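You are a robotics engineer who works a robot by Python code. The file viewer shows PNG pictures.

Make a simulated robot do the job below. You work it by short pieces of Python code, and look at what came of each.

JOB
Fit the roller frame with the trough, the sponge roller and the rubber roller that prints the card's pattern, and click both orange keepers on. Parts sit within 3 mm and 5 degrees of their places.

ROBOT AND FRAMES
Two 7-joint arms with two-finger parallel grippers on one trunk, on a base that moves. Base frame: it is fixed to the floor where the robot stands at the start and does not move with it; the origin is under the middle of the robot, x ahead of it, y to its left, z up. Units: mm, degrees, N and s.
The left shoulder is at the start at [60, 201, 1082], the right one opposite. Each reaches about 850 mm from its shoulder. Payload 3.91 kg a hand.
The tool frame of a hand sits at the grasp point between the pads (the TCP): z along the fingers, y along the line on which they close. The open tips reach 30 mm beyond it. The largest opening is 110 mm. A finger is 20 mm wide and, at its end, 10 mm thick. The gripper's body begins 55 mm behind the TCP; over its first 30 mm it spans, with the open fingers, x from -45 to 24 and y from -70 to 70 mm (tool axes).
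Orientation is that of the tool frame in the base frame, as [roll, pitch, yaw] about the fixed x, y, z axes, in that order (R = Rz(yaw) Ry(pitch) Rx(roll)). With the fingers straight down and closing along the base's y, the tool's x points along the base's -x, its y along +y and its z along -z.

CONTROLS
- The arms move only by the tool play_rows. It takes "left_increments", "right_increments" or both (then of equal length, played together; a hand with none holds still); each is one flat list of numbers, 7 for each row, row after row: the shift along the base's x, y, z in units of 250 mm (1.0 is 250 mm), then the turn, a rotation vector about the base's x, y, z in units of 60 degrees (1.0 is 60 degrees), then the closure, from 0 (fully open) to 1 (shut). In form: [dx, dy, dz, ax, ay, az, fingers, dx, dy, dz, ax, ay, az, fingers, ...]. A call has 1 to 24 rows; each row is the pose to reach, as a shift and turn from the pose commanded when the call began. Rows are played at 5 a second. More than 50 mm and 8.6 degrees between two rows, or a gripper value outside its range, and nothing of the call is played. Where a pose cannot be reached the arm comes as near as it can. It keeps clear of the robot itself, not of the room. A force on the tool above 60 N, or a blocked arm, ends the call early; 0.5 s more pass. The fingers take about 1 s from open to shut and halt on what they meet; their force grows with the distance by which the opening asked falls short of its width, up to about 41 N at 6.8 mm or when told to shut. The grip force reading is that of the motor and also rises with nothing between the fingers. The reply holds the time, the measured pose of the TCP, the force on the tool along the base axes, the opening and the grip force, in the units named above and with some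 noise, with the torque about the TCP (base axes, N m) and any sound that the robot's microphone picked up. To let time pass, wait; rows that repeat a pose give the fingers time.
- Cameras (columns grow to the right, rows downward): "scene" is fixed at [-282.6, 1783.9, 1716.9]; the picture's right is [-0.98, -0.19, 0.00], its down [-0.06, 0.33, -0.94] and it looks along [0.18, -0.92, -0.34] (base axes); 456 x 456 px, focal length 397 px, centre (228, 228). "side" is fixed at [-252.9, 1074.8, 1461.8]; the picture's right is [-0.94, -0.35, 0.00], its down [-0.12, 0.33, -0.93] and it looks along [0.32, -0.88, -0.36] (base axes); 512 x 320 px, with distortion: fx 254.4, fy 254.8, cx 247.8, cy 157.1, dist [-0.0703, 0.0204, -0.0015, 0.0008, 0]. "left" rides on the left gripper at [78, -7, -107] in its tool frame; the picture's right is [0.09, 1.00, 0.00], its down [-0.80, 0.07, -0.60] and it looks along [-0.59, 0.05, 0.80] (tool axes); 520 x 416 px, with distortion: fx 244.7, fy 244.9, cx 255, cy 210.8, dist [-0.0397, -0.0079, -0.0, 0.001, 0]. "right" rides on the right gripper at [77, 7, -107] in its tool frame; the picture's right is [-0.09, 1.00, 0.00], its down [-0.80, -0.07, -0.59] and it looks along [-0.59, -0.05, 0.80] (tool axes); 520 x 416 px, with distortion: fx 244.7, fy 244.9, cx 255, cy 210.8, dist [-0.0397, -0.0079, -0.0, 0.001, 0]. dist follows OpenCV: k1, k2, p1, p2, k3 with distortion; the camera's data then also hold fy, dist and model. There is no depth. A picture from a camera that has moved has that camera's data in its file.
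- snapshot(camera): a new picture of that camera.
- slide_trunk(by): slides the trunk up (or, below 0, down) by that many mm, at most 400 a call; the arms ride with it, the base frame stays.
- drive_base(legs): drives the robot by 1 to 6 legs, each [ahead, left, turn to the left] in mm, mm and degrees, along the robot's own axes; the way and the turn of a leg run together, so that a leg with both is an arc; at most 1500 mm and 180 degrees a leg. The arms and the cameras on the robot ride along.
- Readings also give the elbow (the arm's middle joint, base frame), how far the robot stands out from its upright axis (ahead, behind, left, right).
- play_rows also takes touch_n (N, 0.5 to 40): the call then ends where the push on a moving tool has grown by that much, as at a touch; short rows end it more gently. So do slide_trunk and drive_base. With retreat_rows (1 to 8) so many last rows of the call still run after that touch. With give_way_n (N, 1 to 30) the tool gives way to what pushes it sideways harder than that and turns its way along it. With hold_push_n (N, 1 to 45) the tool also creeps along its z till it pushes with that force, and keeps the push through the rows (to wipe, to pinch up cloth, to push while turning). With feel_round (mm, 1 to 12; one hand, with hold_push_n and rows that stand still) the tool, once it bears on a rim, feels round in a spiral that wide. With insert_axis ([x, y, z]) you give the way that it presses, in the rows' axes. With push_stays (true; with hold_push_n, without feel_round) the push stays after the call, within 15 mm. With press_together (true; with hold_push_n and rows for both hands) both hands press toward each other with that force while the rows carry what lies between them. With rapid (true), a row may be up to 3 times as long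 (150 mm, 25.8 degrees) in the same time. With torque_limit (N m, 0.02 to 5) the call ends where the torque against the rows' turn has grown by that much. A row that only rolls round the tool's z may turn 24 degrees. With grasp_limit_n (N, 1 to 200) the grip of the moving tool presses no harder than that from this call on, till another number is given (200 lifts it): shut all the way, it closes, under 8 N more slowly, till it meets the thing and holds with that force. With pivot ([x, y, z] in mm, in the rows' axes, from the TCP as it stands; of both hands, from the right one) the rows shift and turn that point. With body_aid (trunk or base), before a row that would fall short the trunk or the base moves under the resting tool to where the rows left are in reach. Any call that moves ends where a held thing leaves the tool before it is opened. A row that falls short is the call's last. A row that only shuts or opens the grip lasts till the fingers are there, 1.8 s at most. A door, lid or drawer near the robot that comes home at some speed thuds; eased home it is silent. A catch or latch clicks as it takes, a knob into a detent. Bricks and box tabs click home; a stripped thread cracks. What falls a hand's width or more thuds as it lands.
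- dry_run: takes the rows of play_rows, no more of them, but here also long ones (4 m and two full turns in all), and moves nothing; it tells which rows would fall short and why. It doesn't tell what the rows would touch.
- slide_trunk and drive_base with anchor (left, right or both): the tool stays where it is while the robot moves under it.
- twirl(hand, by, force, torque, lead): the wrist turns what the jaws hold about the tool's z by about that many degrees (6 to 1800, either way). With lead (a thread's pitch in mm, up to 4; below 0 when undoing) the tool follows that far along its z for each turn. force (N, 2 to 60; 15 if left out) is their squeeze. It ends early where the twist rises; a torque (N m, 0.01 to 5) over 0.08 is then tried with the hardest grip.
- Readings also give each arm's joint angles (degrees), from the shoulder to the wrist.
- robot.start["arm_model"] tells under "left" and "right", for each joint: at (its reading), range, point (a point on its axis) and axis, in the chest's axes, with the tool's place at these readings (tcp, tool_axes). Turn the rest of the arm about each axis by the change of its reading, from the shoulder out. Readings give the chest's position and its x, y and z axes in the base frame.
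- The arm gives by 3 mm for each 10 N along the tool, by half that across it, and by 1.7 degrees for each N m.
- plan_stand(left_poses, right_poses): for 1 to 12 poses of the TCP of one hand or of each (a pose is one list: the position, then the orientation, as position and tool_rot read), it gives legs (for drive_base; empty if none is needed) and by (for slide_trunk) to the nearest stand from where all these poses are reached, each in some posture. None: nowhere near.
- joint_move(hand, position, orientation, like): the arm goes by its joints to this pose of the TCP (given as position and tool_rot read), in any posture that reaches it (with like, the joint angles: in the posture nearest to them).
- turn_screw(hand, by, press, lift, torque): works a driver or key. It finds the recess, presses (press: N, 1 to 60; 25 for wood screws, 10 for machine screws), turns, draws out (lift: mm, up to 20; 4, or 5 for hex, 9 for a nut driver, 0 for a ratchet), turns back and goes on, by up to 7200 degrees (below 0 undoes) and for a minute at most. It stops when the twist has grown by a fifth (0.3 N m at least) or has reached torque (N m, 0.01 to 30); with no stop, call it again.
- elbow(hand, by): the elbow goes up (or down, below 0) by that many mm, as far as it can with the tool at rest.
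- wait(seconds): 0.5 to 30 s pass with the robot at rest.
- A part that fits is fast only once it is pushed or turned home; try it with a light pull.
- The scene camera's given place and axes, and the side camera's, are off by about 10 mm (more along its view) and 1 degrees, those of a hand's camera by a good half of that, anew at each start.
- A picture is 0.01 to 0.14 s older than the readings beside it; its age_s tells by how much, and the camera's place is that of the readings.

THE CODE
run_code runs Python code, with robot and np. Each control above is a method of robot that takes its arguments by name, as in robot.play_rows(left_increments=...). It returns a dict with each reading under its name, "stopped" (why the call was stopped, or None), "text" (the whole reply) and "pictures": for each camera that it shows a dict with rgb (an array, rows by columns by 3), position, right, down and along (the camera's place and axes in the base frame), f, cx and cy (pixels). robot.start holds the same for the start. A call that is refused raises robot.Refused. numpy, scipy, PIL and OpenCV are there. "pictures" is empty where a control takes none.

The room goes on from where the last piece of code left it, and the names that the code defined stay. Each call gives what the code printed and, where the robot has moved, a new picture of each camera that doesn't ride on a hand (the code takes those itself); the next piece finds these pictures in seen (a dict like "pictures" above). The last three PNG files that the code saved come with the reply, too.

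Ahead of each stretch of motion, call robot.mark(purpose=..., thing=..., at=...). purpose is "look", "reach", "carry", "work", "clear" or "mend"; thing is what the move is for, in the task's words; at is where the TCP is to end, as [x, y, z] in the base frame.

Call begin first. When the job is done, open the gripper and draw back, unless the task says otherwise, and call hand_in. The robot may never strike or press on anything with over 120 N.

Request:
begin()

```text
The code runs in /workdir/runs/start0.
t: 0.0
left_position: [443.9, 47.6, 1094.3]
left_tool_rot: [-180.0, 0.0, -180.0]
left_contact_force: [0.7, 0.8, 0.5]
left_torque: [0.01, -0.05, -0.01]
left_gripper_width: 110.1
left_gripper_force: 0.0
left_joint angles: [-33.9, 28.9, -5.6, 88.6, -15.5, 73.1, 34.6]
left_elbow: [196.7, 217.4, 1392.0]
right_position: [369.2, -250.1, 1133.5]
right_tool_rot: [179.9, 0.0, 179.9]
right_contact_force: [0.0, 0.0, 0.0]
right_torque: [0.04, 0.0, 0.03]
right_gripper_width: 110.1
right_gripper_force: 0.1
right_joint angles: [6.0, 1.4, 14.3, 103.3, -20.6, 78.9, 13.0]
right_elbow: [69.6, -318.0, 1397.4]
trunk travel left (down, up): [-526.0, 64.0]
robot x, y, heading: [0.9, -0.9, -0.2]
stands out: [495.0, 287.0, 297.0, 386.0]
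chest position: [1.4, -1.4, 1082.3]
chest axes: [[1.0, 0.0, -0.0015], [0.0, 1.0, 0.0005], [0.0015, -0.0005, 1.0]]
at 0 s; pictures: scene, side
```

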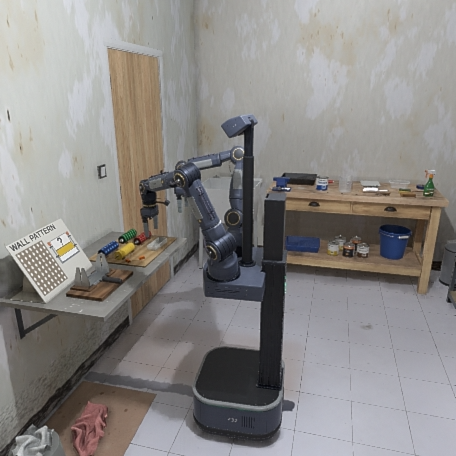

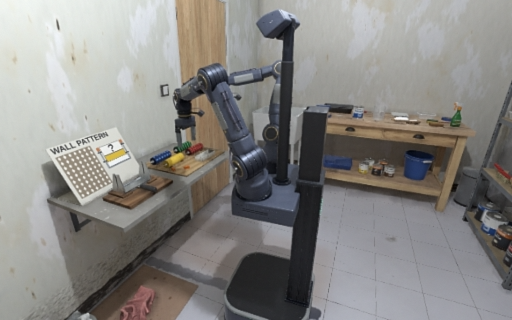

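```python
from PIL import Image
import cv2
print(robot.start.keys())
print(robot.start['arm_model'])
P={}
for c in ['scene','side','left','right']:
    r=robot.snapshot(camera=c)
    p=r['pictures'][c]; P[c]=p
    print(c,{k:v for k,v in p.items() if k!='rgb'})
def sv(a,n,s=2,box=None):
    if isinstance(a,dict): a=a['rgb']
    im=Image.fromarray(np.asarray(a,dtype=np.uint8))
    if box: im=im.crop(box)
    im=im.resize((int(im.width*s),int(im.height*s)),Image.BICUBIC); im.save(n)
sv(P['left'],'l.png');sv(P['right'],'r.png');sv(P['side'],'s.png',6,(40,110,240,240))
```

```text
dict_keys(['stopped', 'text', 't', 'left_position', 'left_tool_rot', 'left_contact_force', 'left_torque', 'left_gripper_width', 'left_gripper_force', 'left_joint angles', 'left_elbow', 'right_position', 'right_tool_rot', 'right_contact_force', 'right_torque', 'right_gripper_width', 'right_gripper_force', 'right_joint angles', 'right_elbow', 'trunk travel left (down, up)', 'robot x, y, heading', 'stands out', 'chest position', 'chest axes', 'pictures', 'arm_model'])
{'left': {'at': [-33.86, 28.93, -5.59, 88.57, -15.5, 73.07, 34.63], 'range': [[-129.0, 129.0], [-84.0, 118.0], [-147.0, 147.0], [2.0, 152.0], [-164.0, 164.0], [-115.0, 115.0], [-172.0, 172.0]], 'point': [[58.6, 146.7, -151.0], [58.4, 202.0, 0.2], [99.0, 206.8, 93.0], [193.7, 218.0, 309.5], [272.4, 163.7, 280.6], [439.5, 48.3, 219.3], [439.7, 48.3, 149.3]], 'axis': [[-0.0014, 0.3434, 0.9392], [0.5576, 0.7799, -0.2843], [-0.4004, -0.0473, -0.9151], [0.4841, 0.837, -0.2551], [-0.7878, 0.5438, 0.2893], [0.5682, 0.8229, 0.0007], [-0.002, 0.0006, 1.0]], 'slides': [False, False, False, False, False, False, False], 'tcp': [439.9, 48.2, 14.3], 'tool_axes': [[-1.0, -0.0001, -0.002], [-0.0001, 1.0, -0.0006], [0.002, -0.0006, -1.0]]}, 'right': {'at':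 [5.97, 1.43, 14.26, 103.3, -20.61, 78.94, 13.02], 'range': [[-129.0, 129.0], [-84.0, 118.0], [-147.0, 147.0], [2.0, 152.0], [-164.0, 164.0], [-115.0, 115.0], [-172.0, 172.0]], 'point': [[58.6, -145.7, -150.8], [58.4, -200.8, 0.4], [60.8, -235.8, 95.6], [66.3, -317.4, 317.6], [161.9, -295.5, 298.8], [365.0, -249.0, 258.8], [365.2, -249.0, 188.8]], 'axis': [[0.0014, 0.3424, -0.9396], [0.1035, 0.9345, 0.3407], [0.0234, -0.3447, 0.9384], [-0.1445, 0.9276, 0.3444], [0.9573, 0.2191, -0.1886], [-0.2234, 0.9747, -0.0015], [0.0035, -0.0007, -1.0]], 'slides': [False, False, False, False, False, False, False], 'tcp': [365.7, -249.1, 53.8], 'tool_axes': [[-1.0, 0.002, -0.0035], [0.002, 1.0, -0.0007], [0.0035, -0.0007, -1.0]]}}
scene {'position': array([-282.6, 1783.9, 1716.9]), 'right': array([-0.9819, -0.1892,  0.    ]), 'down': array([-0.0641,  0.3328, -0.9408]), 'along': array([ 0.178 , -0.9238, -0.3389]), 'f': 396.6, 'cx': 228.0, 'cy': 228.0, 'age_s': 0.08}
side {'position': array([-252.9, 1074.8, 1461.8]), 'right': array([-0.9384, -0.3456,  0.    ]), 'down': array([-0.1232,  0.3344, -0.9343]), 'along': array([ 0.3229, -0.8768, -0.3564]), 'f': 254.4, 'cx': 247.8, 'cy': 157.1, 'fy': 254.8, 'dist': array([-0.0703,  0.0204, -0.0015,  0.0008,  0.    ]), 'model': 'radial', 'age_s': 0.078}
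left {'position': array([ 366.7,   40.4, 1200.1]), 'right': array([-9.000e-02,  9.959e-01,  2.000e-04]), 'down': array([0.8015, 0.0723, 0.5937]), 'along': array([ 0.5912,  0.0536, -0.8047]), 'f': 244.7, 'cx': 255.0, 'cy': 210.8, 'fy': 244.9, 'dist': array([-0.0397, -0.0079, -0.    ,  0.001 ,  0.    ]), 'model': 'radial', 'age_s': 0.088}
right {'position': array([ 291. , -243.8, 1241.9]), 'right': array([0.0901, 0.9959, 0.    ]), 'down': array([ 0.8008, -0.0724,  0.5945]), 'along': array([ 0.592 , -0.0535, -0.8041]), 'f': 244.7, 'cx': 255.0, 'cy': 210.8, 'fy': 244.9, 'dist': array([-0.0397, -0.0079, -0.    ,  0.001 ,  0.    ]), 'model': 'radial', 'age_s': 0.106}
at 0 s; pictures: l.png, r.png, s.png
```

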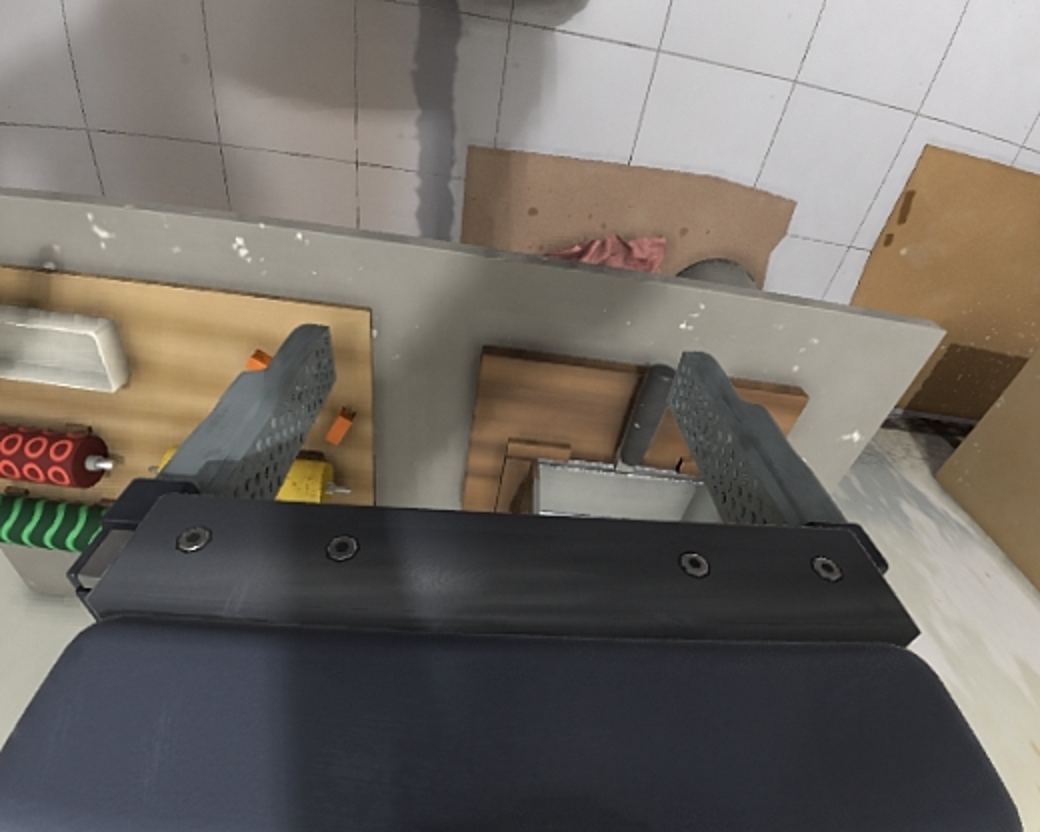

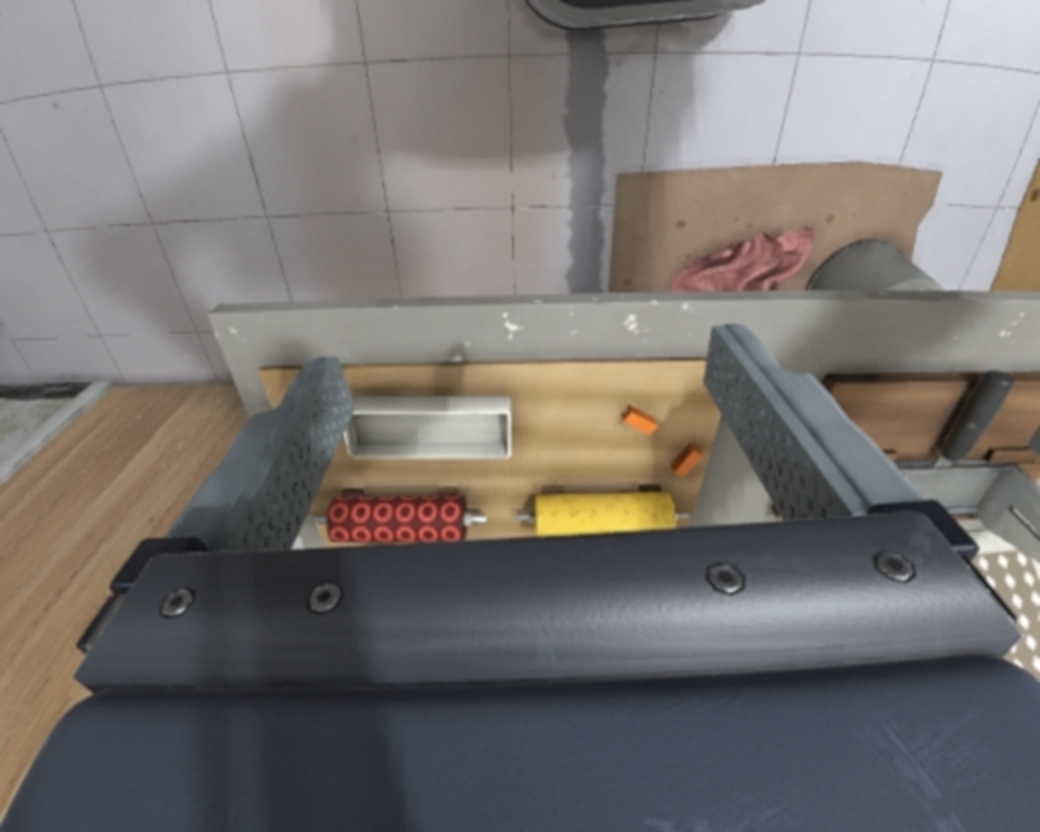

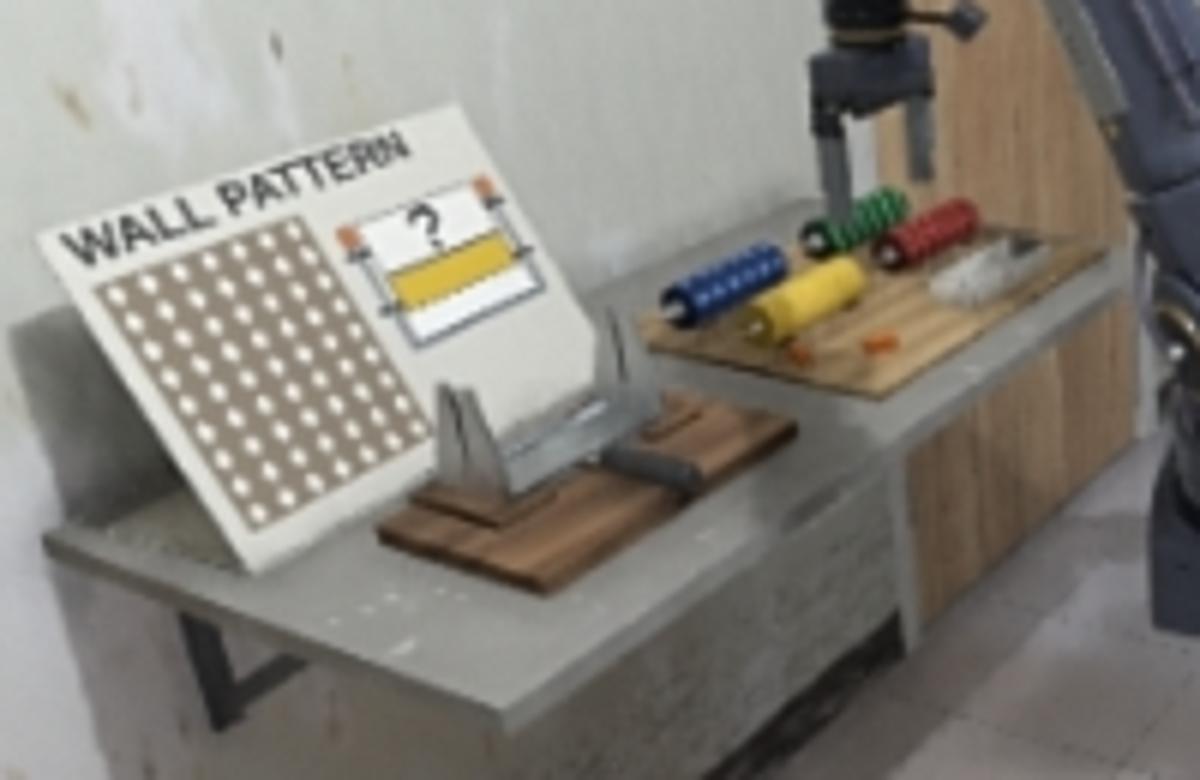

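```python
def avg(c,n=6):
    ps=[robot.snapshot(camera=c)['pictures'][c] for i in range(n)]
    p=dict(ps[-1]); p['rgb']=np.mean([q['rgb'].astype(float) for q in ps],0).round().astype(np.uint8)
    for k in ['position','right','down','along']: p[k]=np.mean([q[k] for q in ps],0)
    return p
for c in P: P[c]=avg(c)
sv(P['scene'],'sc.png',6,(0,200,190,330))
sv(P['left'],'l.png',4,(190,130,480,270));sv(P['right'],'r.png',4,(110,140,390,290))
```

```text
at 0 s; pictures: sc.png, l.png, r.png
```

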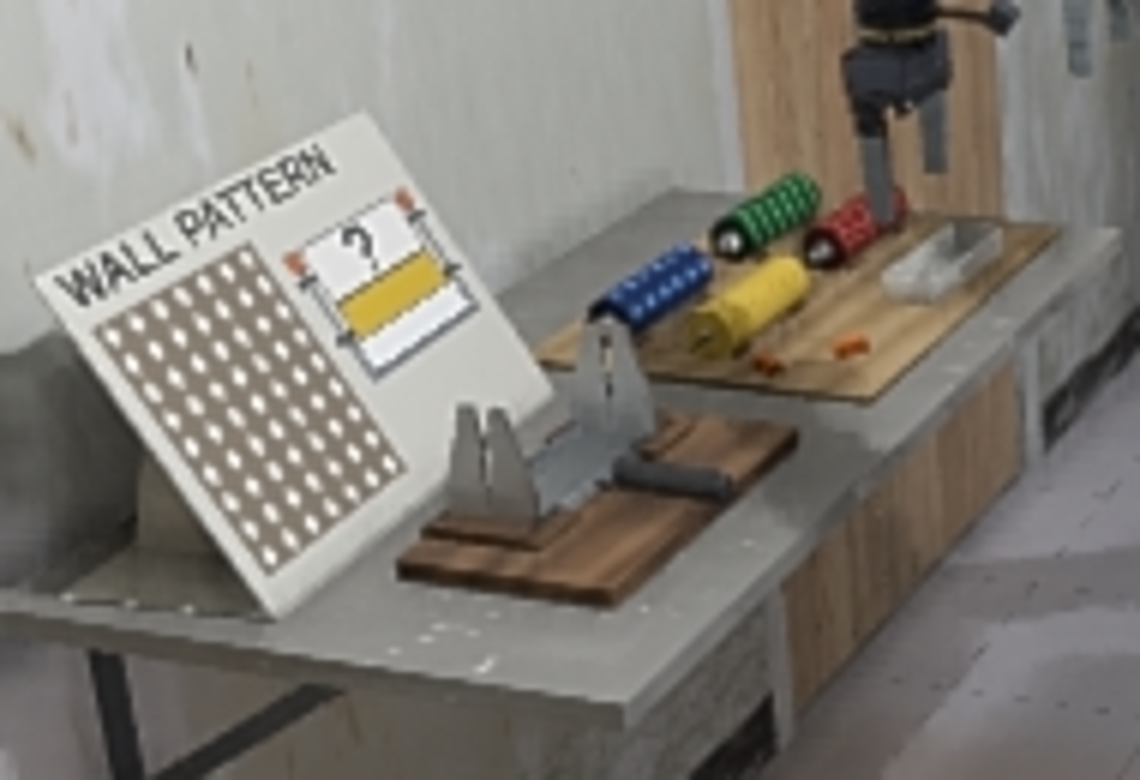

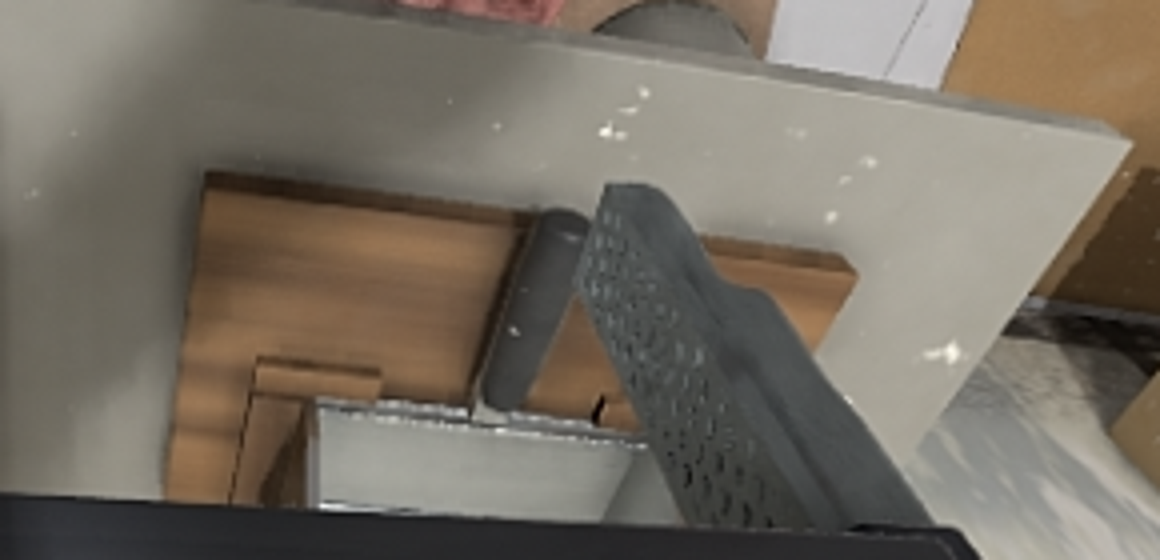

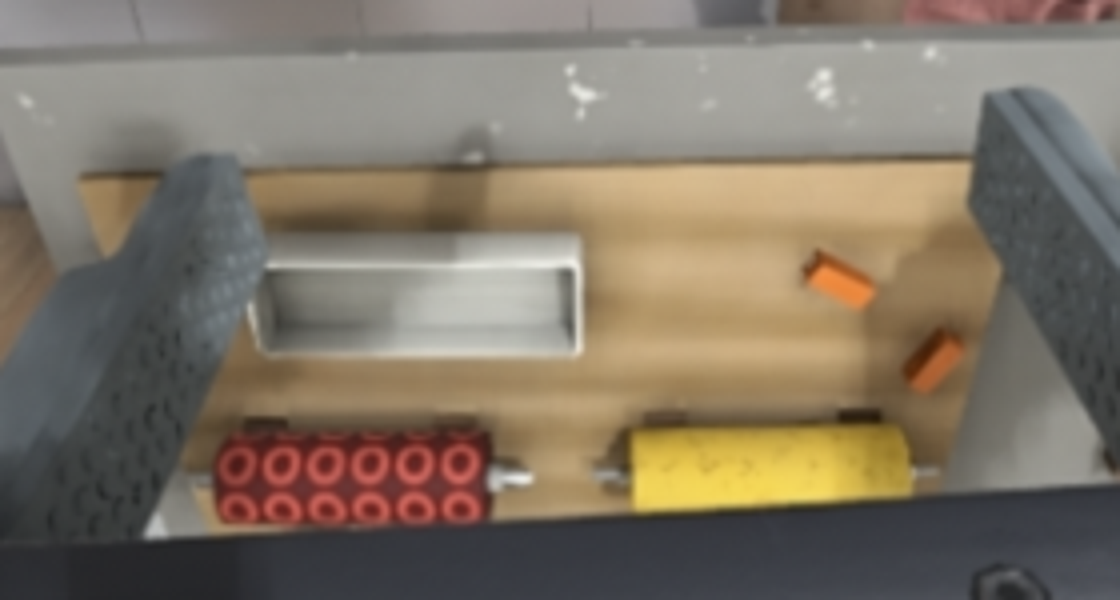

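```python
from scipy.spatial.transform import Rotation as Rot
from scipy.optimize import least_squares
np.set_printoptions(precision=1,suppress=True,linewidth=150)
def KD(p):
    K=np.array([[p['f'],0,p['cx']],[0,p.get('fy',p['f']),p['cy']],[0,0,1.]])
    return K,np.array(p.get('dist',np.zeros(5)),float)
def RM(p):
    M=np.array([p['right'],p['down'],p['along']],float); U,S,V=np.linalg.svd(M); return U@V
def ray(p,uv):
    K,D=KD(p)
    n=cv2.undistortPointsIter(np.array([[uv]],float),K,D,None,None,(3,50,1e-9))[0,0]
    d=RM(p).T@np.array([n[0],n[1],1]); return np.array(p['position'],float),d/np.linalg.norm(d)
def proj(p,X):
    K,D=KD(p); X=np.atleast_2d(np.array(X,float))
    c=(X-p['position'])@RM(p).T
    return cv2.projectPoints(c,np.zeros(3),np.zeros(3),K,D)[0][:,0]
def onz(p,uv,z,ax=2):
    o,d=ray(p,uv); return o+d*(z-o[ax])/d[ax]
def tri(obs):
    A=np.zeros((3,3));b=np.zeros(3)
    for p,uv in obs:
        o,d=ray(p,uv);M=np.eye(3)-np.outer(d,d);A+=M;b+=M@o
    X=np.linalg.solve(A,b)
    f=lambda X:np.concatenate([proj(p,X)[0]-uv for p,uv in obs])
    s=least_squares(f,X); return s.x,s.fun
sc=lambda x,y:(P['scene'],(x/6,200+y/6))
sd=lambda x,y:(P['side'],(40+x/6,110+y/6))
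L4=lambda x,y:(P['left'],(190+x/4,130+y/4))
L2=lambda x,y:(P['left'],(x/2,y/2))
R4=lambda x,y:(P['right'],(110+x/4,140+y/4))
R2=lambda x,y:(P['right'],(x/2,y/2))
pts={'keepB':[R4(935,360),L2(340,427)],
'keepB all':[R4(935,360),L2(340,427),sc(767,364),sd(800,353)],
'keepA':[R4(840,280),sc(852,347),sd(880,343)],
'spot':[R4(583,95),L2(100,232)],
'spot2':[R4(822,80),L2(240,243)],
'redaxle':[R4(532,479),L2(113,464)],
'yel axle':[R4(940,471),L2(350,490)],
'board c':[R2(833,380),L4(204,188),sc(797,427),sd(797,420)],
'board c2':[L4(857,274),sc(612,588),sd(543,577)],
'shelf c':[L4(1132,143),sc(625,705),sd(503,712)],
'handle':[L4(565,225),R2(997,382),sc(730,487),sd(695,477)],
'frame top near':[sc(482,407),sd(455,388)],
'frame top far':[sc(606,320),sd(612,306)],
'card bl':[sc(276,618),sd(252,575)],
'card tl':[sc(33,276),sd(36,236)],
'card tr':[sc(362,111),sd(455,103)],
'blue':[sc(650,290),sd(725,285)],
'green':[sc(730,243),sd(815,241)],
'tray c':[sc(872,400),sd(882,396),L2(371,310)],
}
for k,v in pts.items(): print(k,*tri(v))
```

```text
keepB [643.  -87.8 852.4] [ 0.  -0.6 -0.1  0.5]
keepB all [650.8 -87.7 840.9] [-1.9 -1.4  2.2  0.1 -1.6 -7.1  0.9  1.5]
keepA [ 599.4 -136.7  830.8] [-0.3 -1.7 -3.3 -5.3 -0.6  2.8]
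spot [ 488.3 -260.3  830.2] [-0.   0.4  0.1 -0.3]
spot2 [ 489.7 -151.6  831.6] [-0.   0.4  0.1 -0.3]
redaxle [ 699.  -307.7  864.6] [ 0.  -1.2 -0.2  1. ]
yel axle [707.5 -81.6 868.8] [ 0.  -1.7 -0.2  1.5]
board c [561.4  40.3 842.9] [-2.8 -0.5  3.2 -0.3 -1.  -6.9  1.1  1.1]
board c2 [586.1 336.6 828.6] [-0.  -0.4 -2.1 -4.   1.2  3.6]
shelf c [517.9 453.1 805.9] [-0.1 -0.4 -2.2 -3.9  1.1  3.4]
handle [558.1 187.6 861.2] [ 3.8  1.5 -4.  -3.3 -2.1 -7.6  0.8  0.6]
frame top near [693.7 294.6 948.9] [-0.7 -3.8  0.4  4. ]
frame top far [667.6 145.3 962.2] [-0.5 -4.1  0.2  4.3]
card bl [808.5 416.6 822.8] [-1.1 -3.8  0.9  4. ]
card tl [ 940.1  428.9 1090.2] [-0.2 -3.8 -0.   4. ]
card tr [ 924.5   48.  1093.5] [ 0.3 -3.9 -0.5  4.3]
blue [ 776.1 -126.7  867.2] [-0.3 -3.4  0.1  3.8]
green [ 756.4 -259.1  869.1] [-0.2 -3.9 -0.1  4.4]
tray c [546.7 -63.4 806.5] [-2.6 -4.1  0.2  3.7 -0.1 -0.7]
at 0 s; pictures: none, as the robot has not moved
```

```python
for n,(p,uv),z in [('cardboard',R2(617,174),0),('cardboard',R2(862,162),0),('cardboard',R2(940,172),0),('rag',R2(800,230),0),('bucket',R2(870,240),0),('base',R2(620,28),100),('base',R2(620,28),250),
  ('shelf',R2(210,313),830),('shelf',R2(1000,300),830),('shelf',L2(945,331),830),
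  ('trough',R4(582,235),836),('trough',R4(582,265),866),('trough',R4(582,355),866),('trough',R4(262,357),866),
  ('fr',L4(313,402),860),('fr',L4(640,440),860),('fr',L4(313,508),860)]:
    print(n,onz(p,uv,z))
print('chest front',onz(P['scene'],(204,295),200,1),onz(P['side'],(232,213),200,1))
print(tri([(P['scene'],(204,295)),(P['side'],(232,213))]))
poses=[[610,-340,865,180,0,-90],[790,-165,865,180,0,-90],[690,190,880,180,0,-90],[690,275,1030,180,0,-90],[600,-137,860,180,0,-90]]
print(robot.plan_stand(right_poses=poses)['text'])
sv(P['scene'],'sc.png',5,(110,100,310,320));sv(P['side'],'s.png',6,(150,40,330,230))
```

```text
cardboard [517.3 -15.5   0. ]
cardboard [530.  557.8   0. ]
cardboard [560.6 760.8   0. ]
rag [680.  445.5   0. ]
bucket [717.  634.6   0. ]
base [244.5 -34.9 100. ]
base [250.6 -62.3 250. ]
shelf [ 446.5 -533.8  830. ]
shelf [495.5 194.1 830. ]
shelf [509.1 427.4 830. ]
trough [ 560.3 -267.1  836. ]
trough [ 557.2 -266.9  866. ]
trough [ 612.7 -271.9  866. ]
trough [ 599.6 -434.2  866. ]
fr [659.1  91.3 860. ]
fr [669.2 249.6 860. ]
fr [729.   99.9 860. ]
chest front [136.6 200.  795.9] [143.7 200.  832.3]
(array([164. , 135.1, 772. ]), array([-2.1, -2.7,  1.8,  2.8]))
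legs: [[150.0, 150.0, 0.0], [0.0, 0.0, 30.0]]
by: 0.0
at 0 s; pictures: scene, side, sc.png, s.png
```

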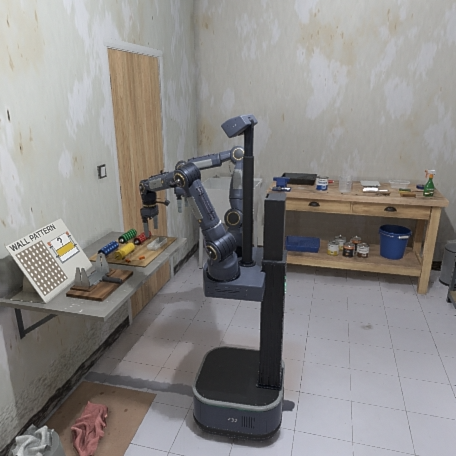

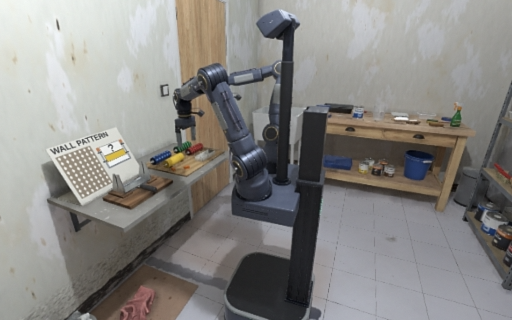

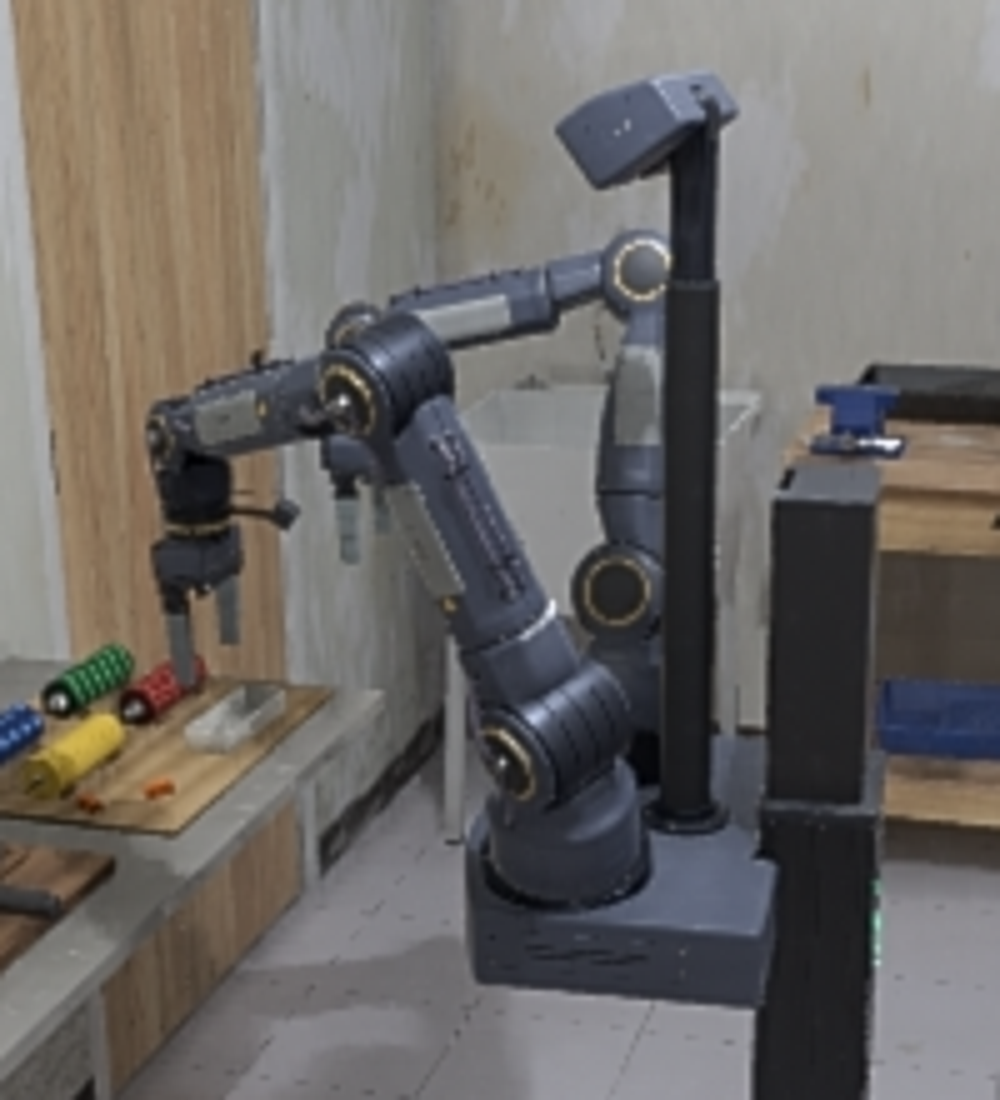

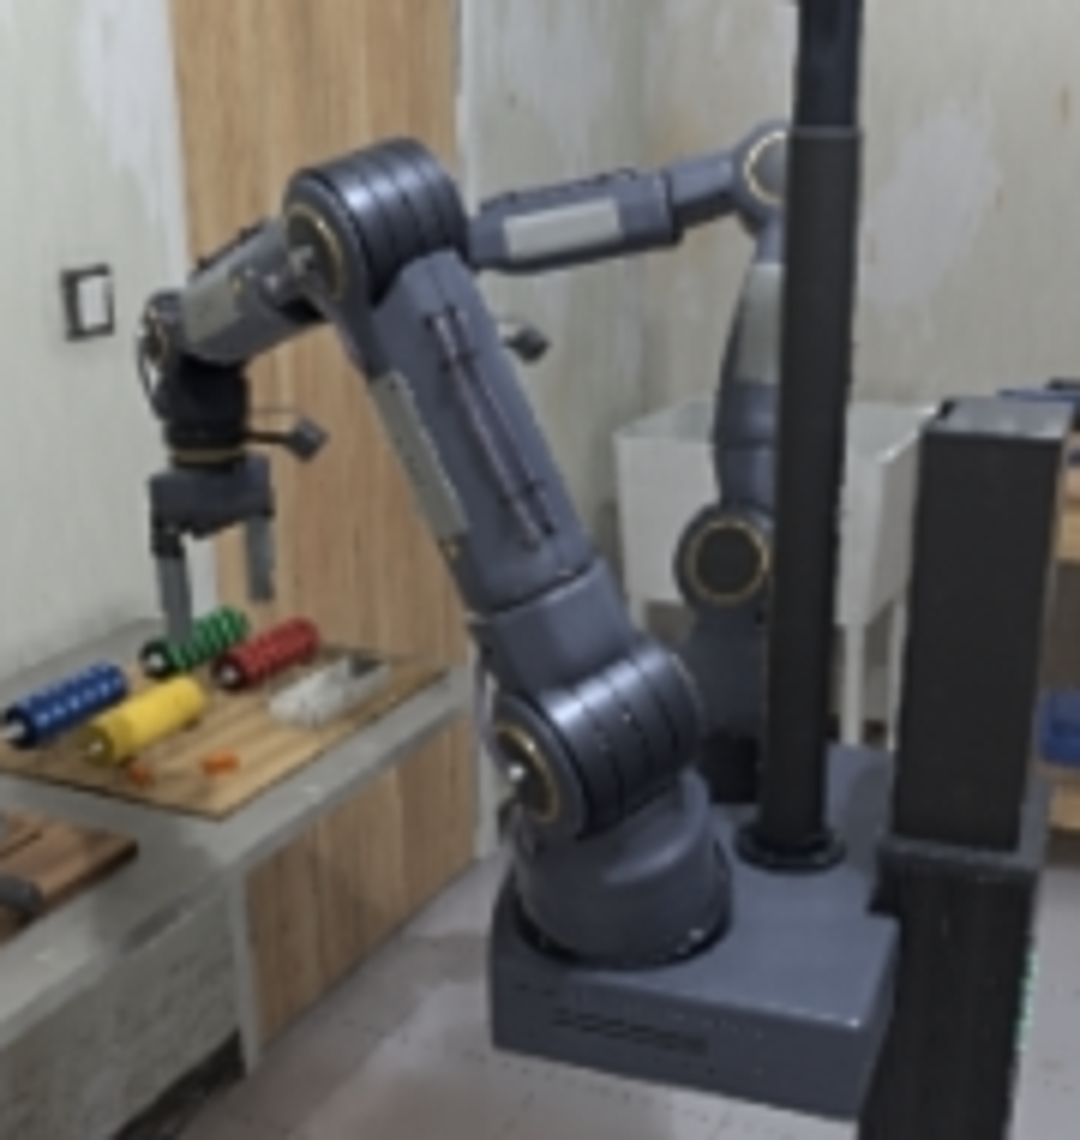

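```python
robot.mark(purpose="reach",thing="trough",at=[569,-130,1133])
r=robot.drive_base(legs=[[200,120,0]]);print(r['text']); S=r
L1=avg('left');R1=avg('right')
sv(L1,'l.png');sv(R1,'r.png')
```

```text
t: 2.1
left_position: [644.7, 165.2, 1093.6]
left_tool_rot: [179.9, -0.3, 179.8]
left_contact_force: [-0.6, -0.4, -0.1]
left_torque: [0.0, 0.01, 0.0]
left_gripper_width: 110.1
left_gripper_force: 0.2
left_joint angles: [-33.8, 29.0, -5.6, 88.5, -15.5, 73.2, 34.6]
left_elbow: [395.4, 335.6, 1391.1]
right_position: [569.7, -130.0, 1133.6]
right_tool_rot: [179.9, 0.0, 179.7]
right_contact_force: [0.5, 0.5, -0.7]
right_torque: [-0.01, 0.01, -0.01]
right_gripper_width: 110.1
right_gripper_force: 0.0
right_joint angles: [6.0, 1.5, 14.3, 103.2, -20.6, 79.1, 13.0]
right_elbow: [270.9, -200.2, 1397.2]
trunk travel left (down, up): [-526.0, 64.0]
robot x, y, heading: [201.3, 122.4, -0.0]
stands out: [496.0, 287.0, 297.0, 386.0]
chest position: [202.3, 119.4, 1081.5]
chest axes: [[1.0, -0.0033, -0.0019], [0.0033, 1.0, 0.0004], [0.0019, -0.0004, 1.0]]
at 2 s; pictures: scene, side, l.png, r.png
```

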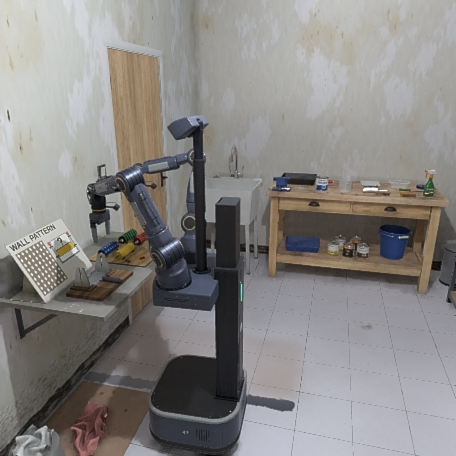

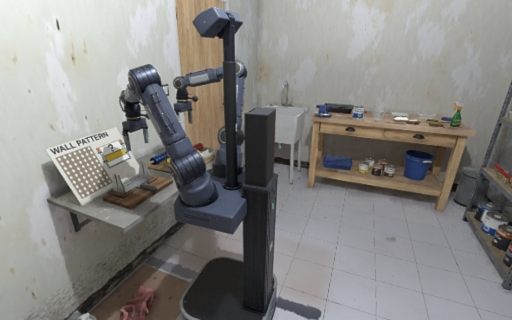

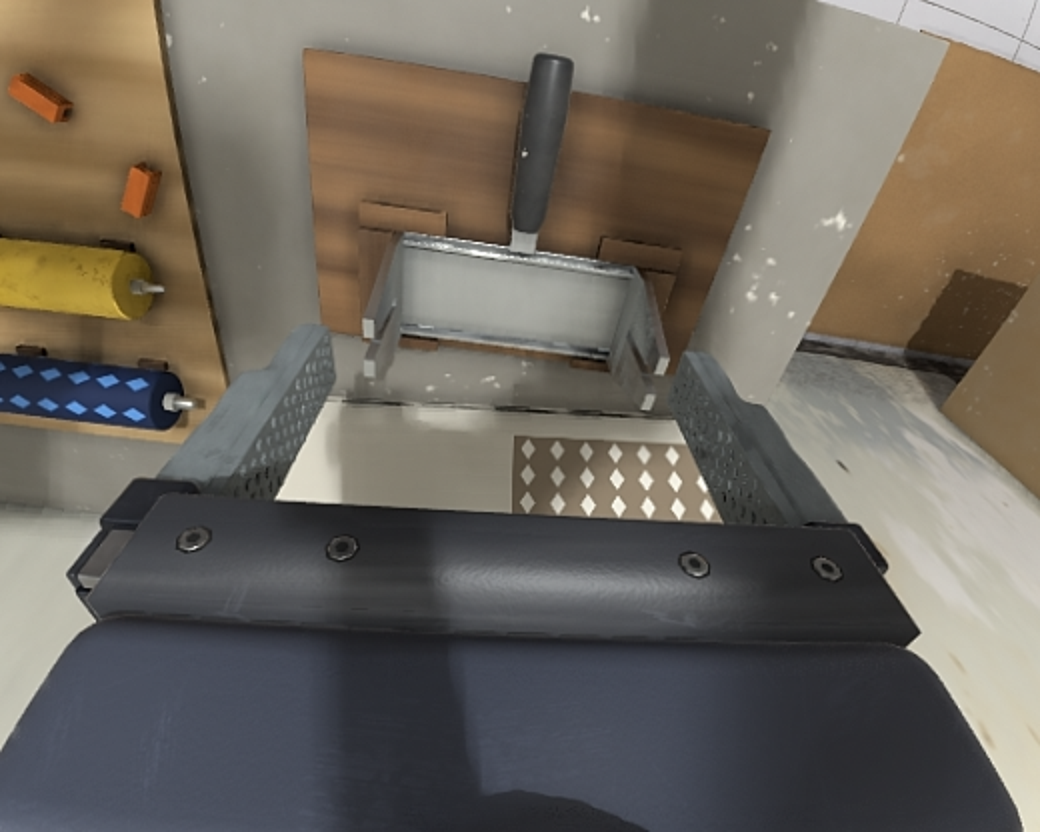

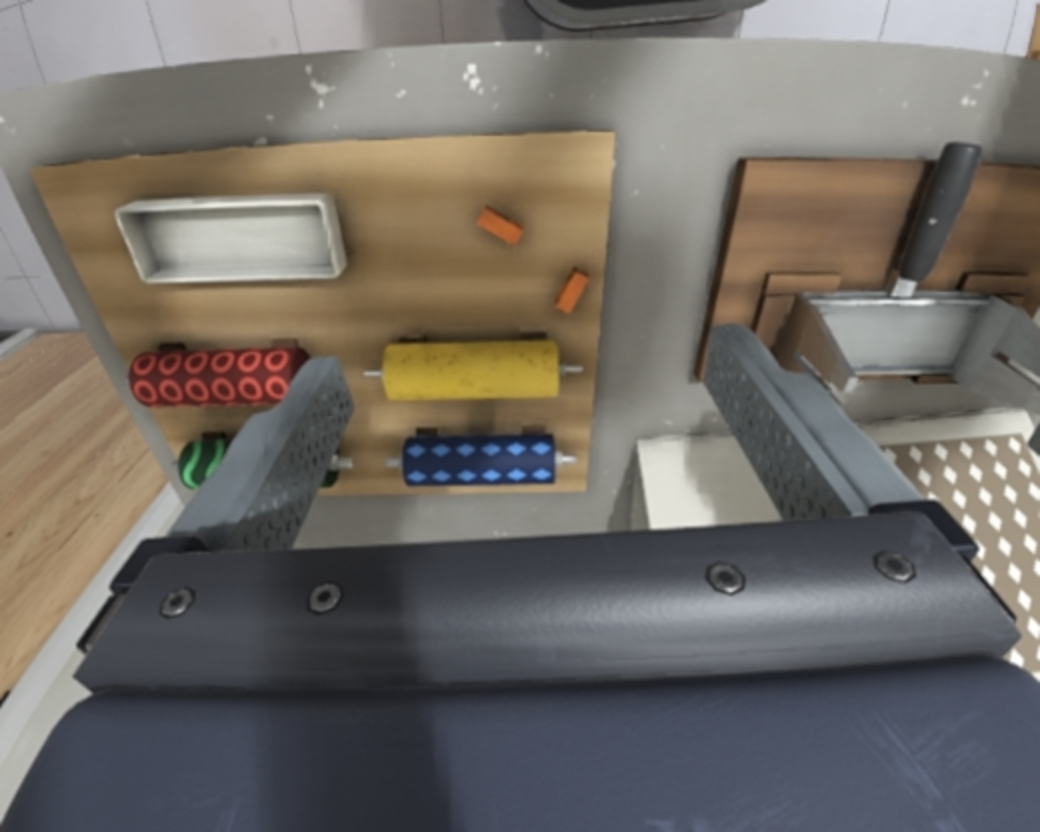

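```python
sv(L1,'a.png',6,(165,90,355,215));sv(R1,'b.png',7,(370,120,520,230));sv(L1,'c.png',6,(0,25,125,225))
```

```text
at 2 s; pictures: a.png, b.png, c.png
```

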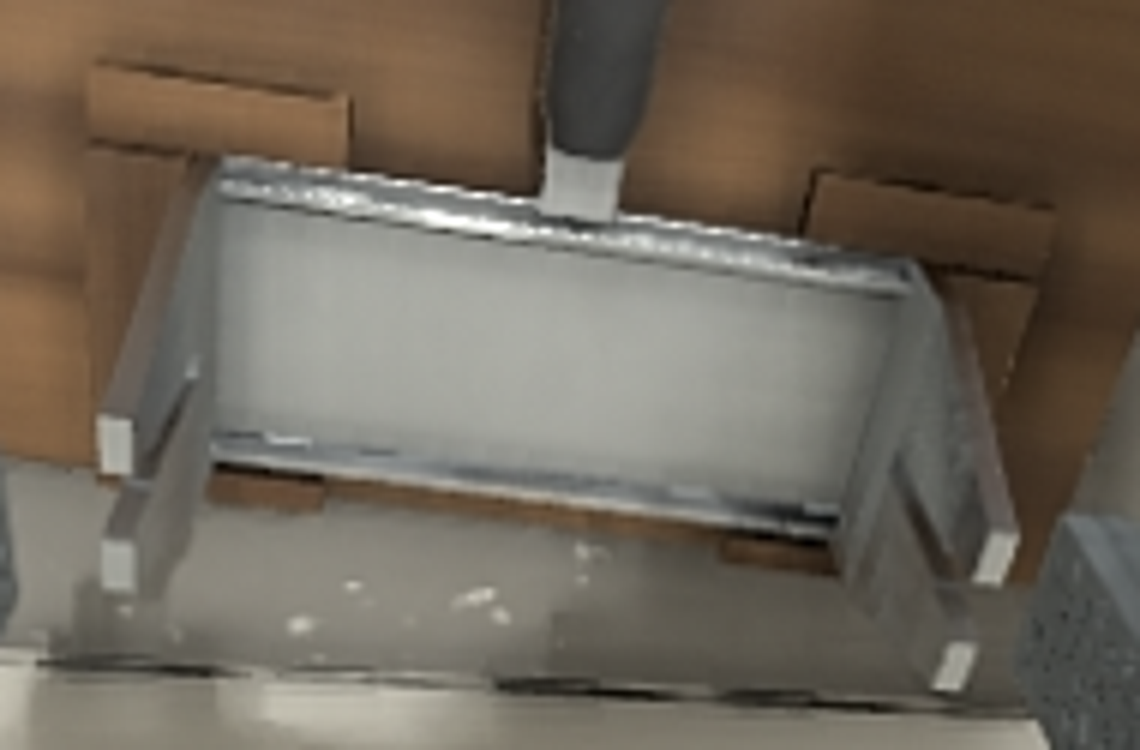

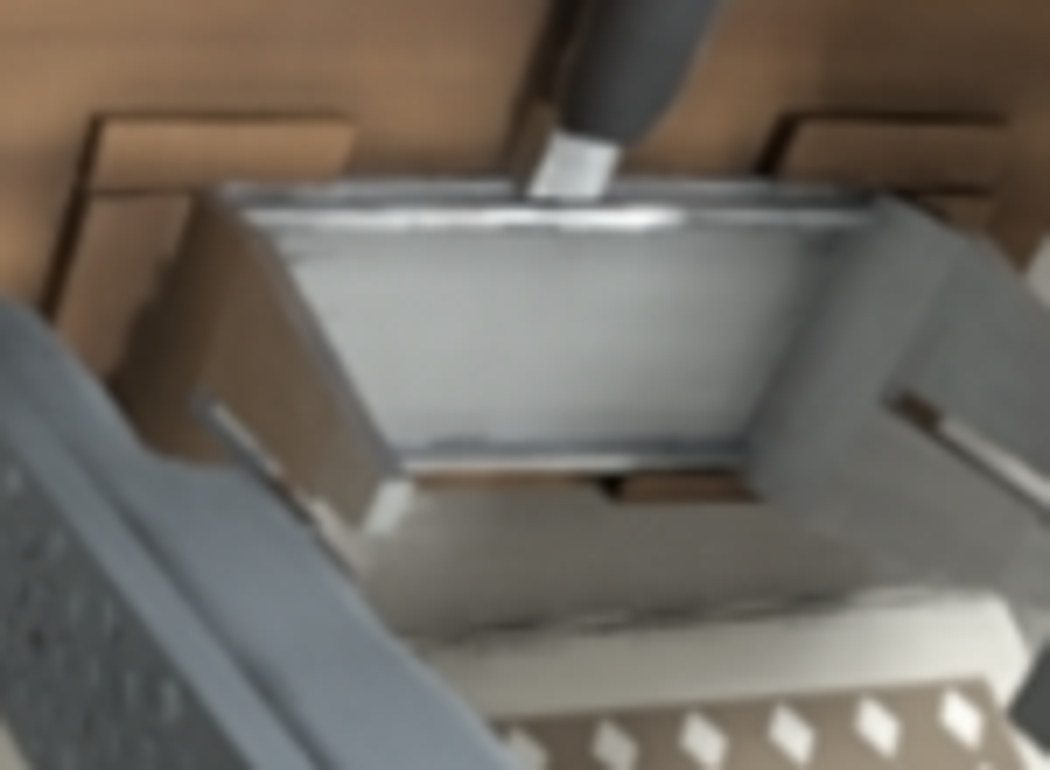

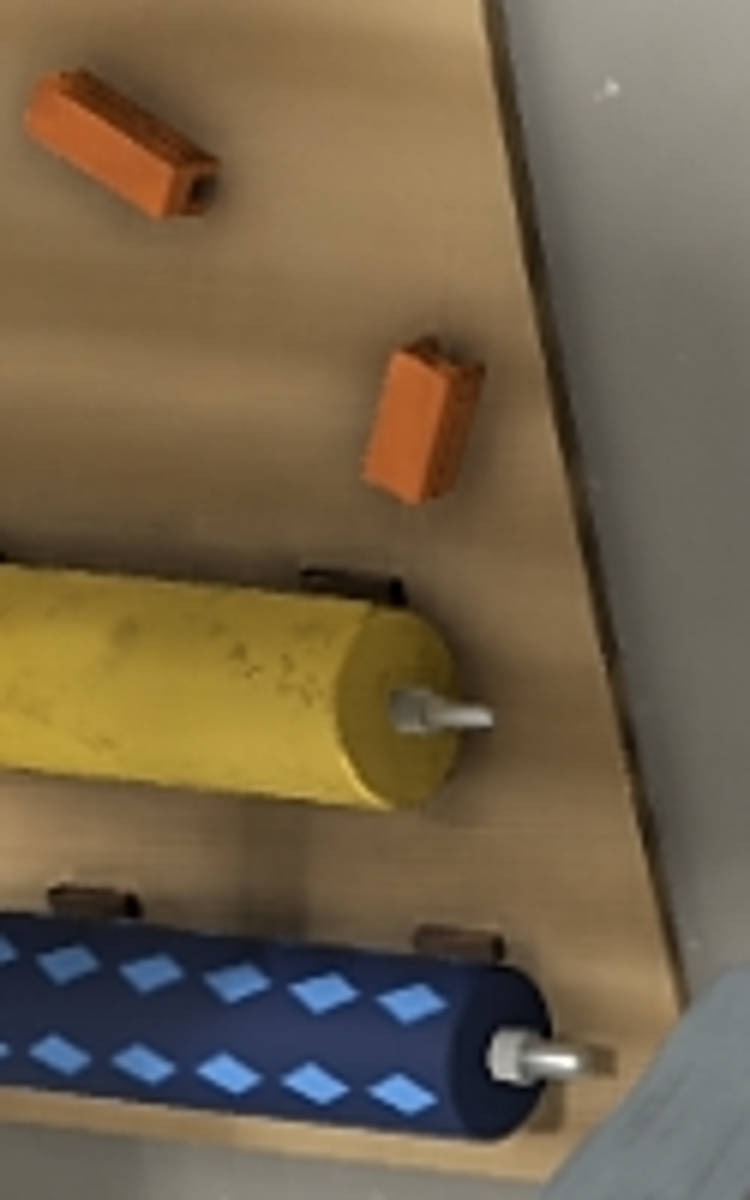

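```python
sv(R1,'a.png',8,(45,85,190,155));sv(R1,'b.png',7,(170,90,310,255));sv(P['scene'],'c.png',16,(65,245,125,300))
```

```text
at 2 s; pictures: a.png, b.png, c.png
```

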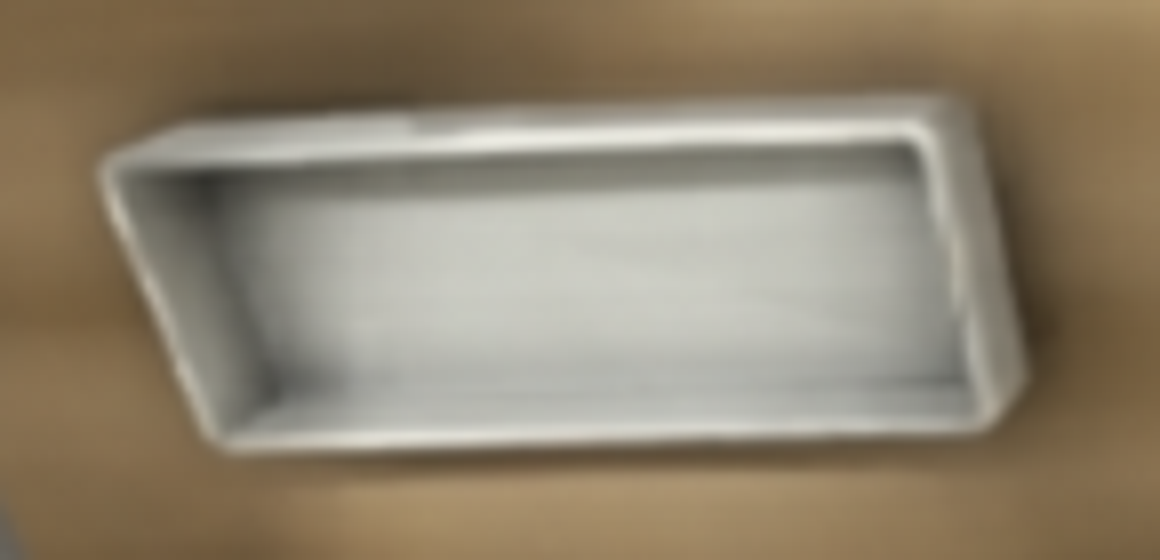

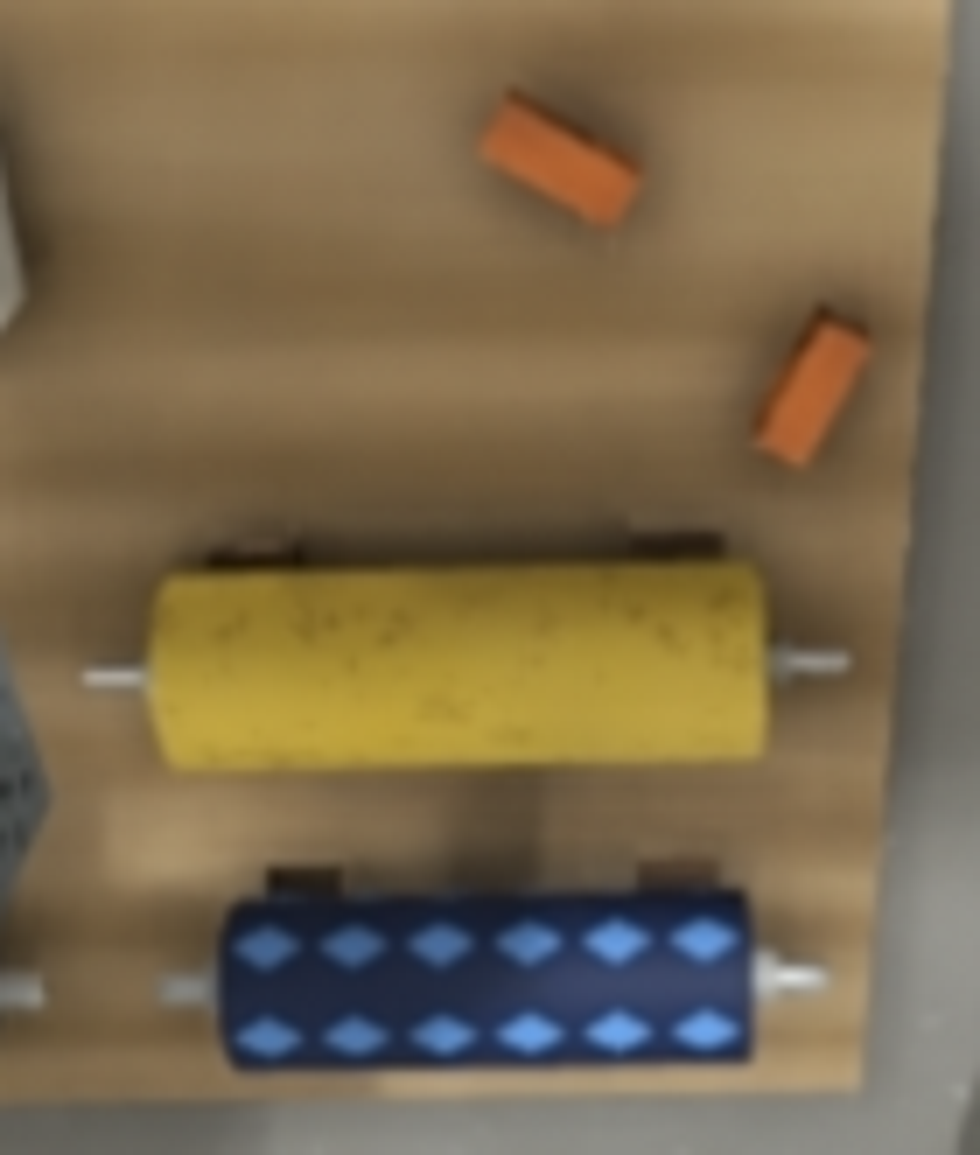

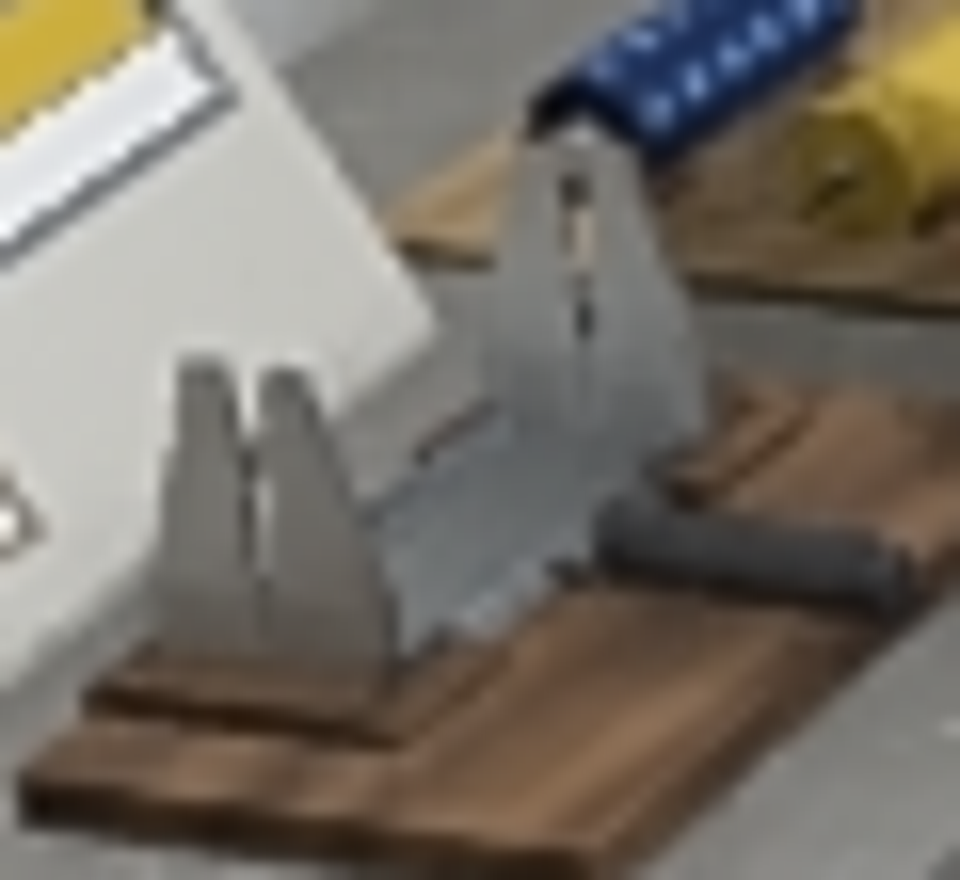

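```python
V={'L0':(P['left'],'left'),'R0':(P['right'],'right'),'L1':(L1,'left'),'R1':(R1,'right'),'sc':(P['scene'],'scene'),'sd':(P['side'],'side')}
def ortho(p,z,x0,x1,y0,y1,s=1):
    xs=np.arange(x1,x0,-1/s);ys=np.arange(y1,y0,-1/s)
    G=np.stack(list(np.meshgrid(xs,ys,indexing='ij'))+[np.full((len(xs),len(ys)),z)],-1)
    uv=fproj(p,G.reshape(-1,3)).reshape(len(xs),len(ys),2).astype(np.float32)-0.5
    return cv2.remap(p['rgb'],uv[...,0],uv[...,1],cv2.INTER_CUBIC)
def fproj(p,X):
    X=np.atleast_2d(X); c=(X-p['position'])@RM(p).T
    return cproj(p,c)
def cproj(p,c):
    x=c[:,0]/c[:,2];y=c[:,1]/c[:,2]; k1,k2,p1,p2,k3=p.get('dist',np.zeros(5))
    r2=x*x+y*y; f=1+k1*r2+k2*r2*r2
    bad=(r2>3.2)|(c[:,2]<=0)
    xd=x*f+2*p1*x*y+p2*(r2+2*x*x); yd=y*f+p1*(r2+2*y*y)+2*p2*x*y
    o=np.stack([p['f']*xd+p['cx'],p.get('fy',p['f'])*yd+p['cy']],1); o[bad]=-1000; return o
ims=[ortho(V[k][0],831,440,860,-550,470) for k in ['L0','R0','L1','R1']]
sv(np.vstack(ims[:2]),'a.png',1);sv(np.vstack(ims[2:]),'b.png',1)
sv(np.vstack([L1['rgb'][150:280,50:450],R1['rgb'][150:280,70:470]]),'c.png',4)
```

```text
at 2 s; pictures: a.png, b.png, c.png
```

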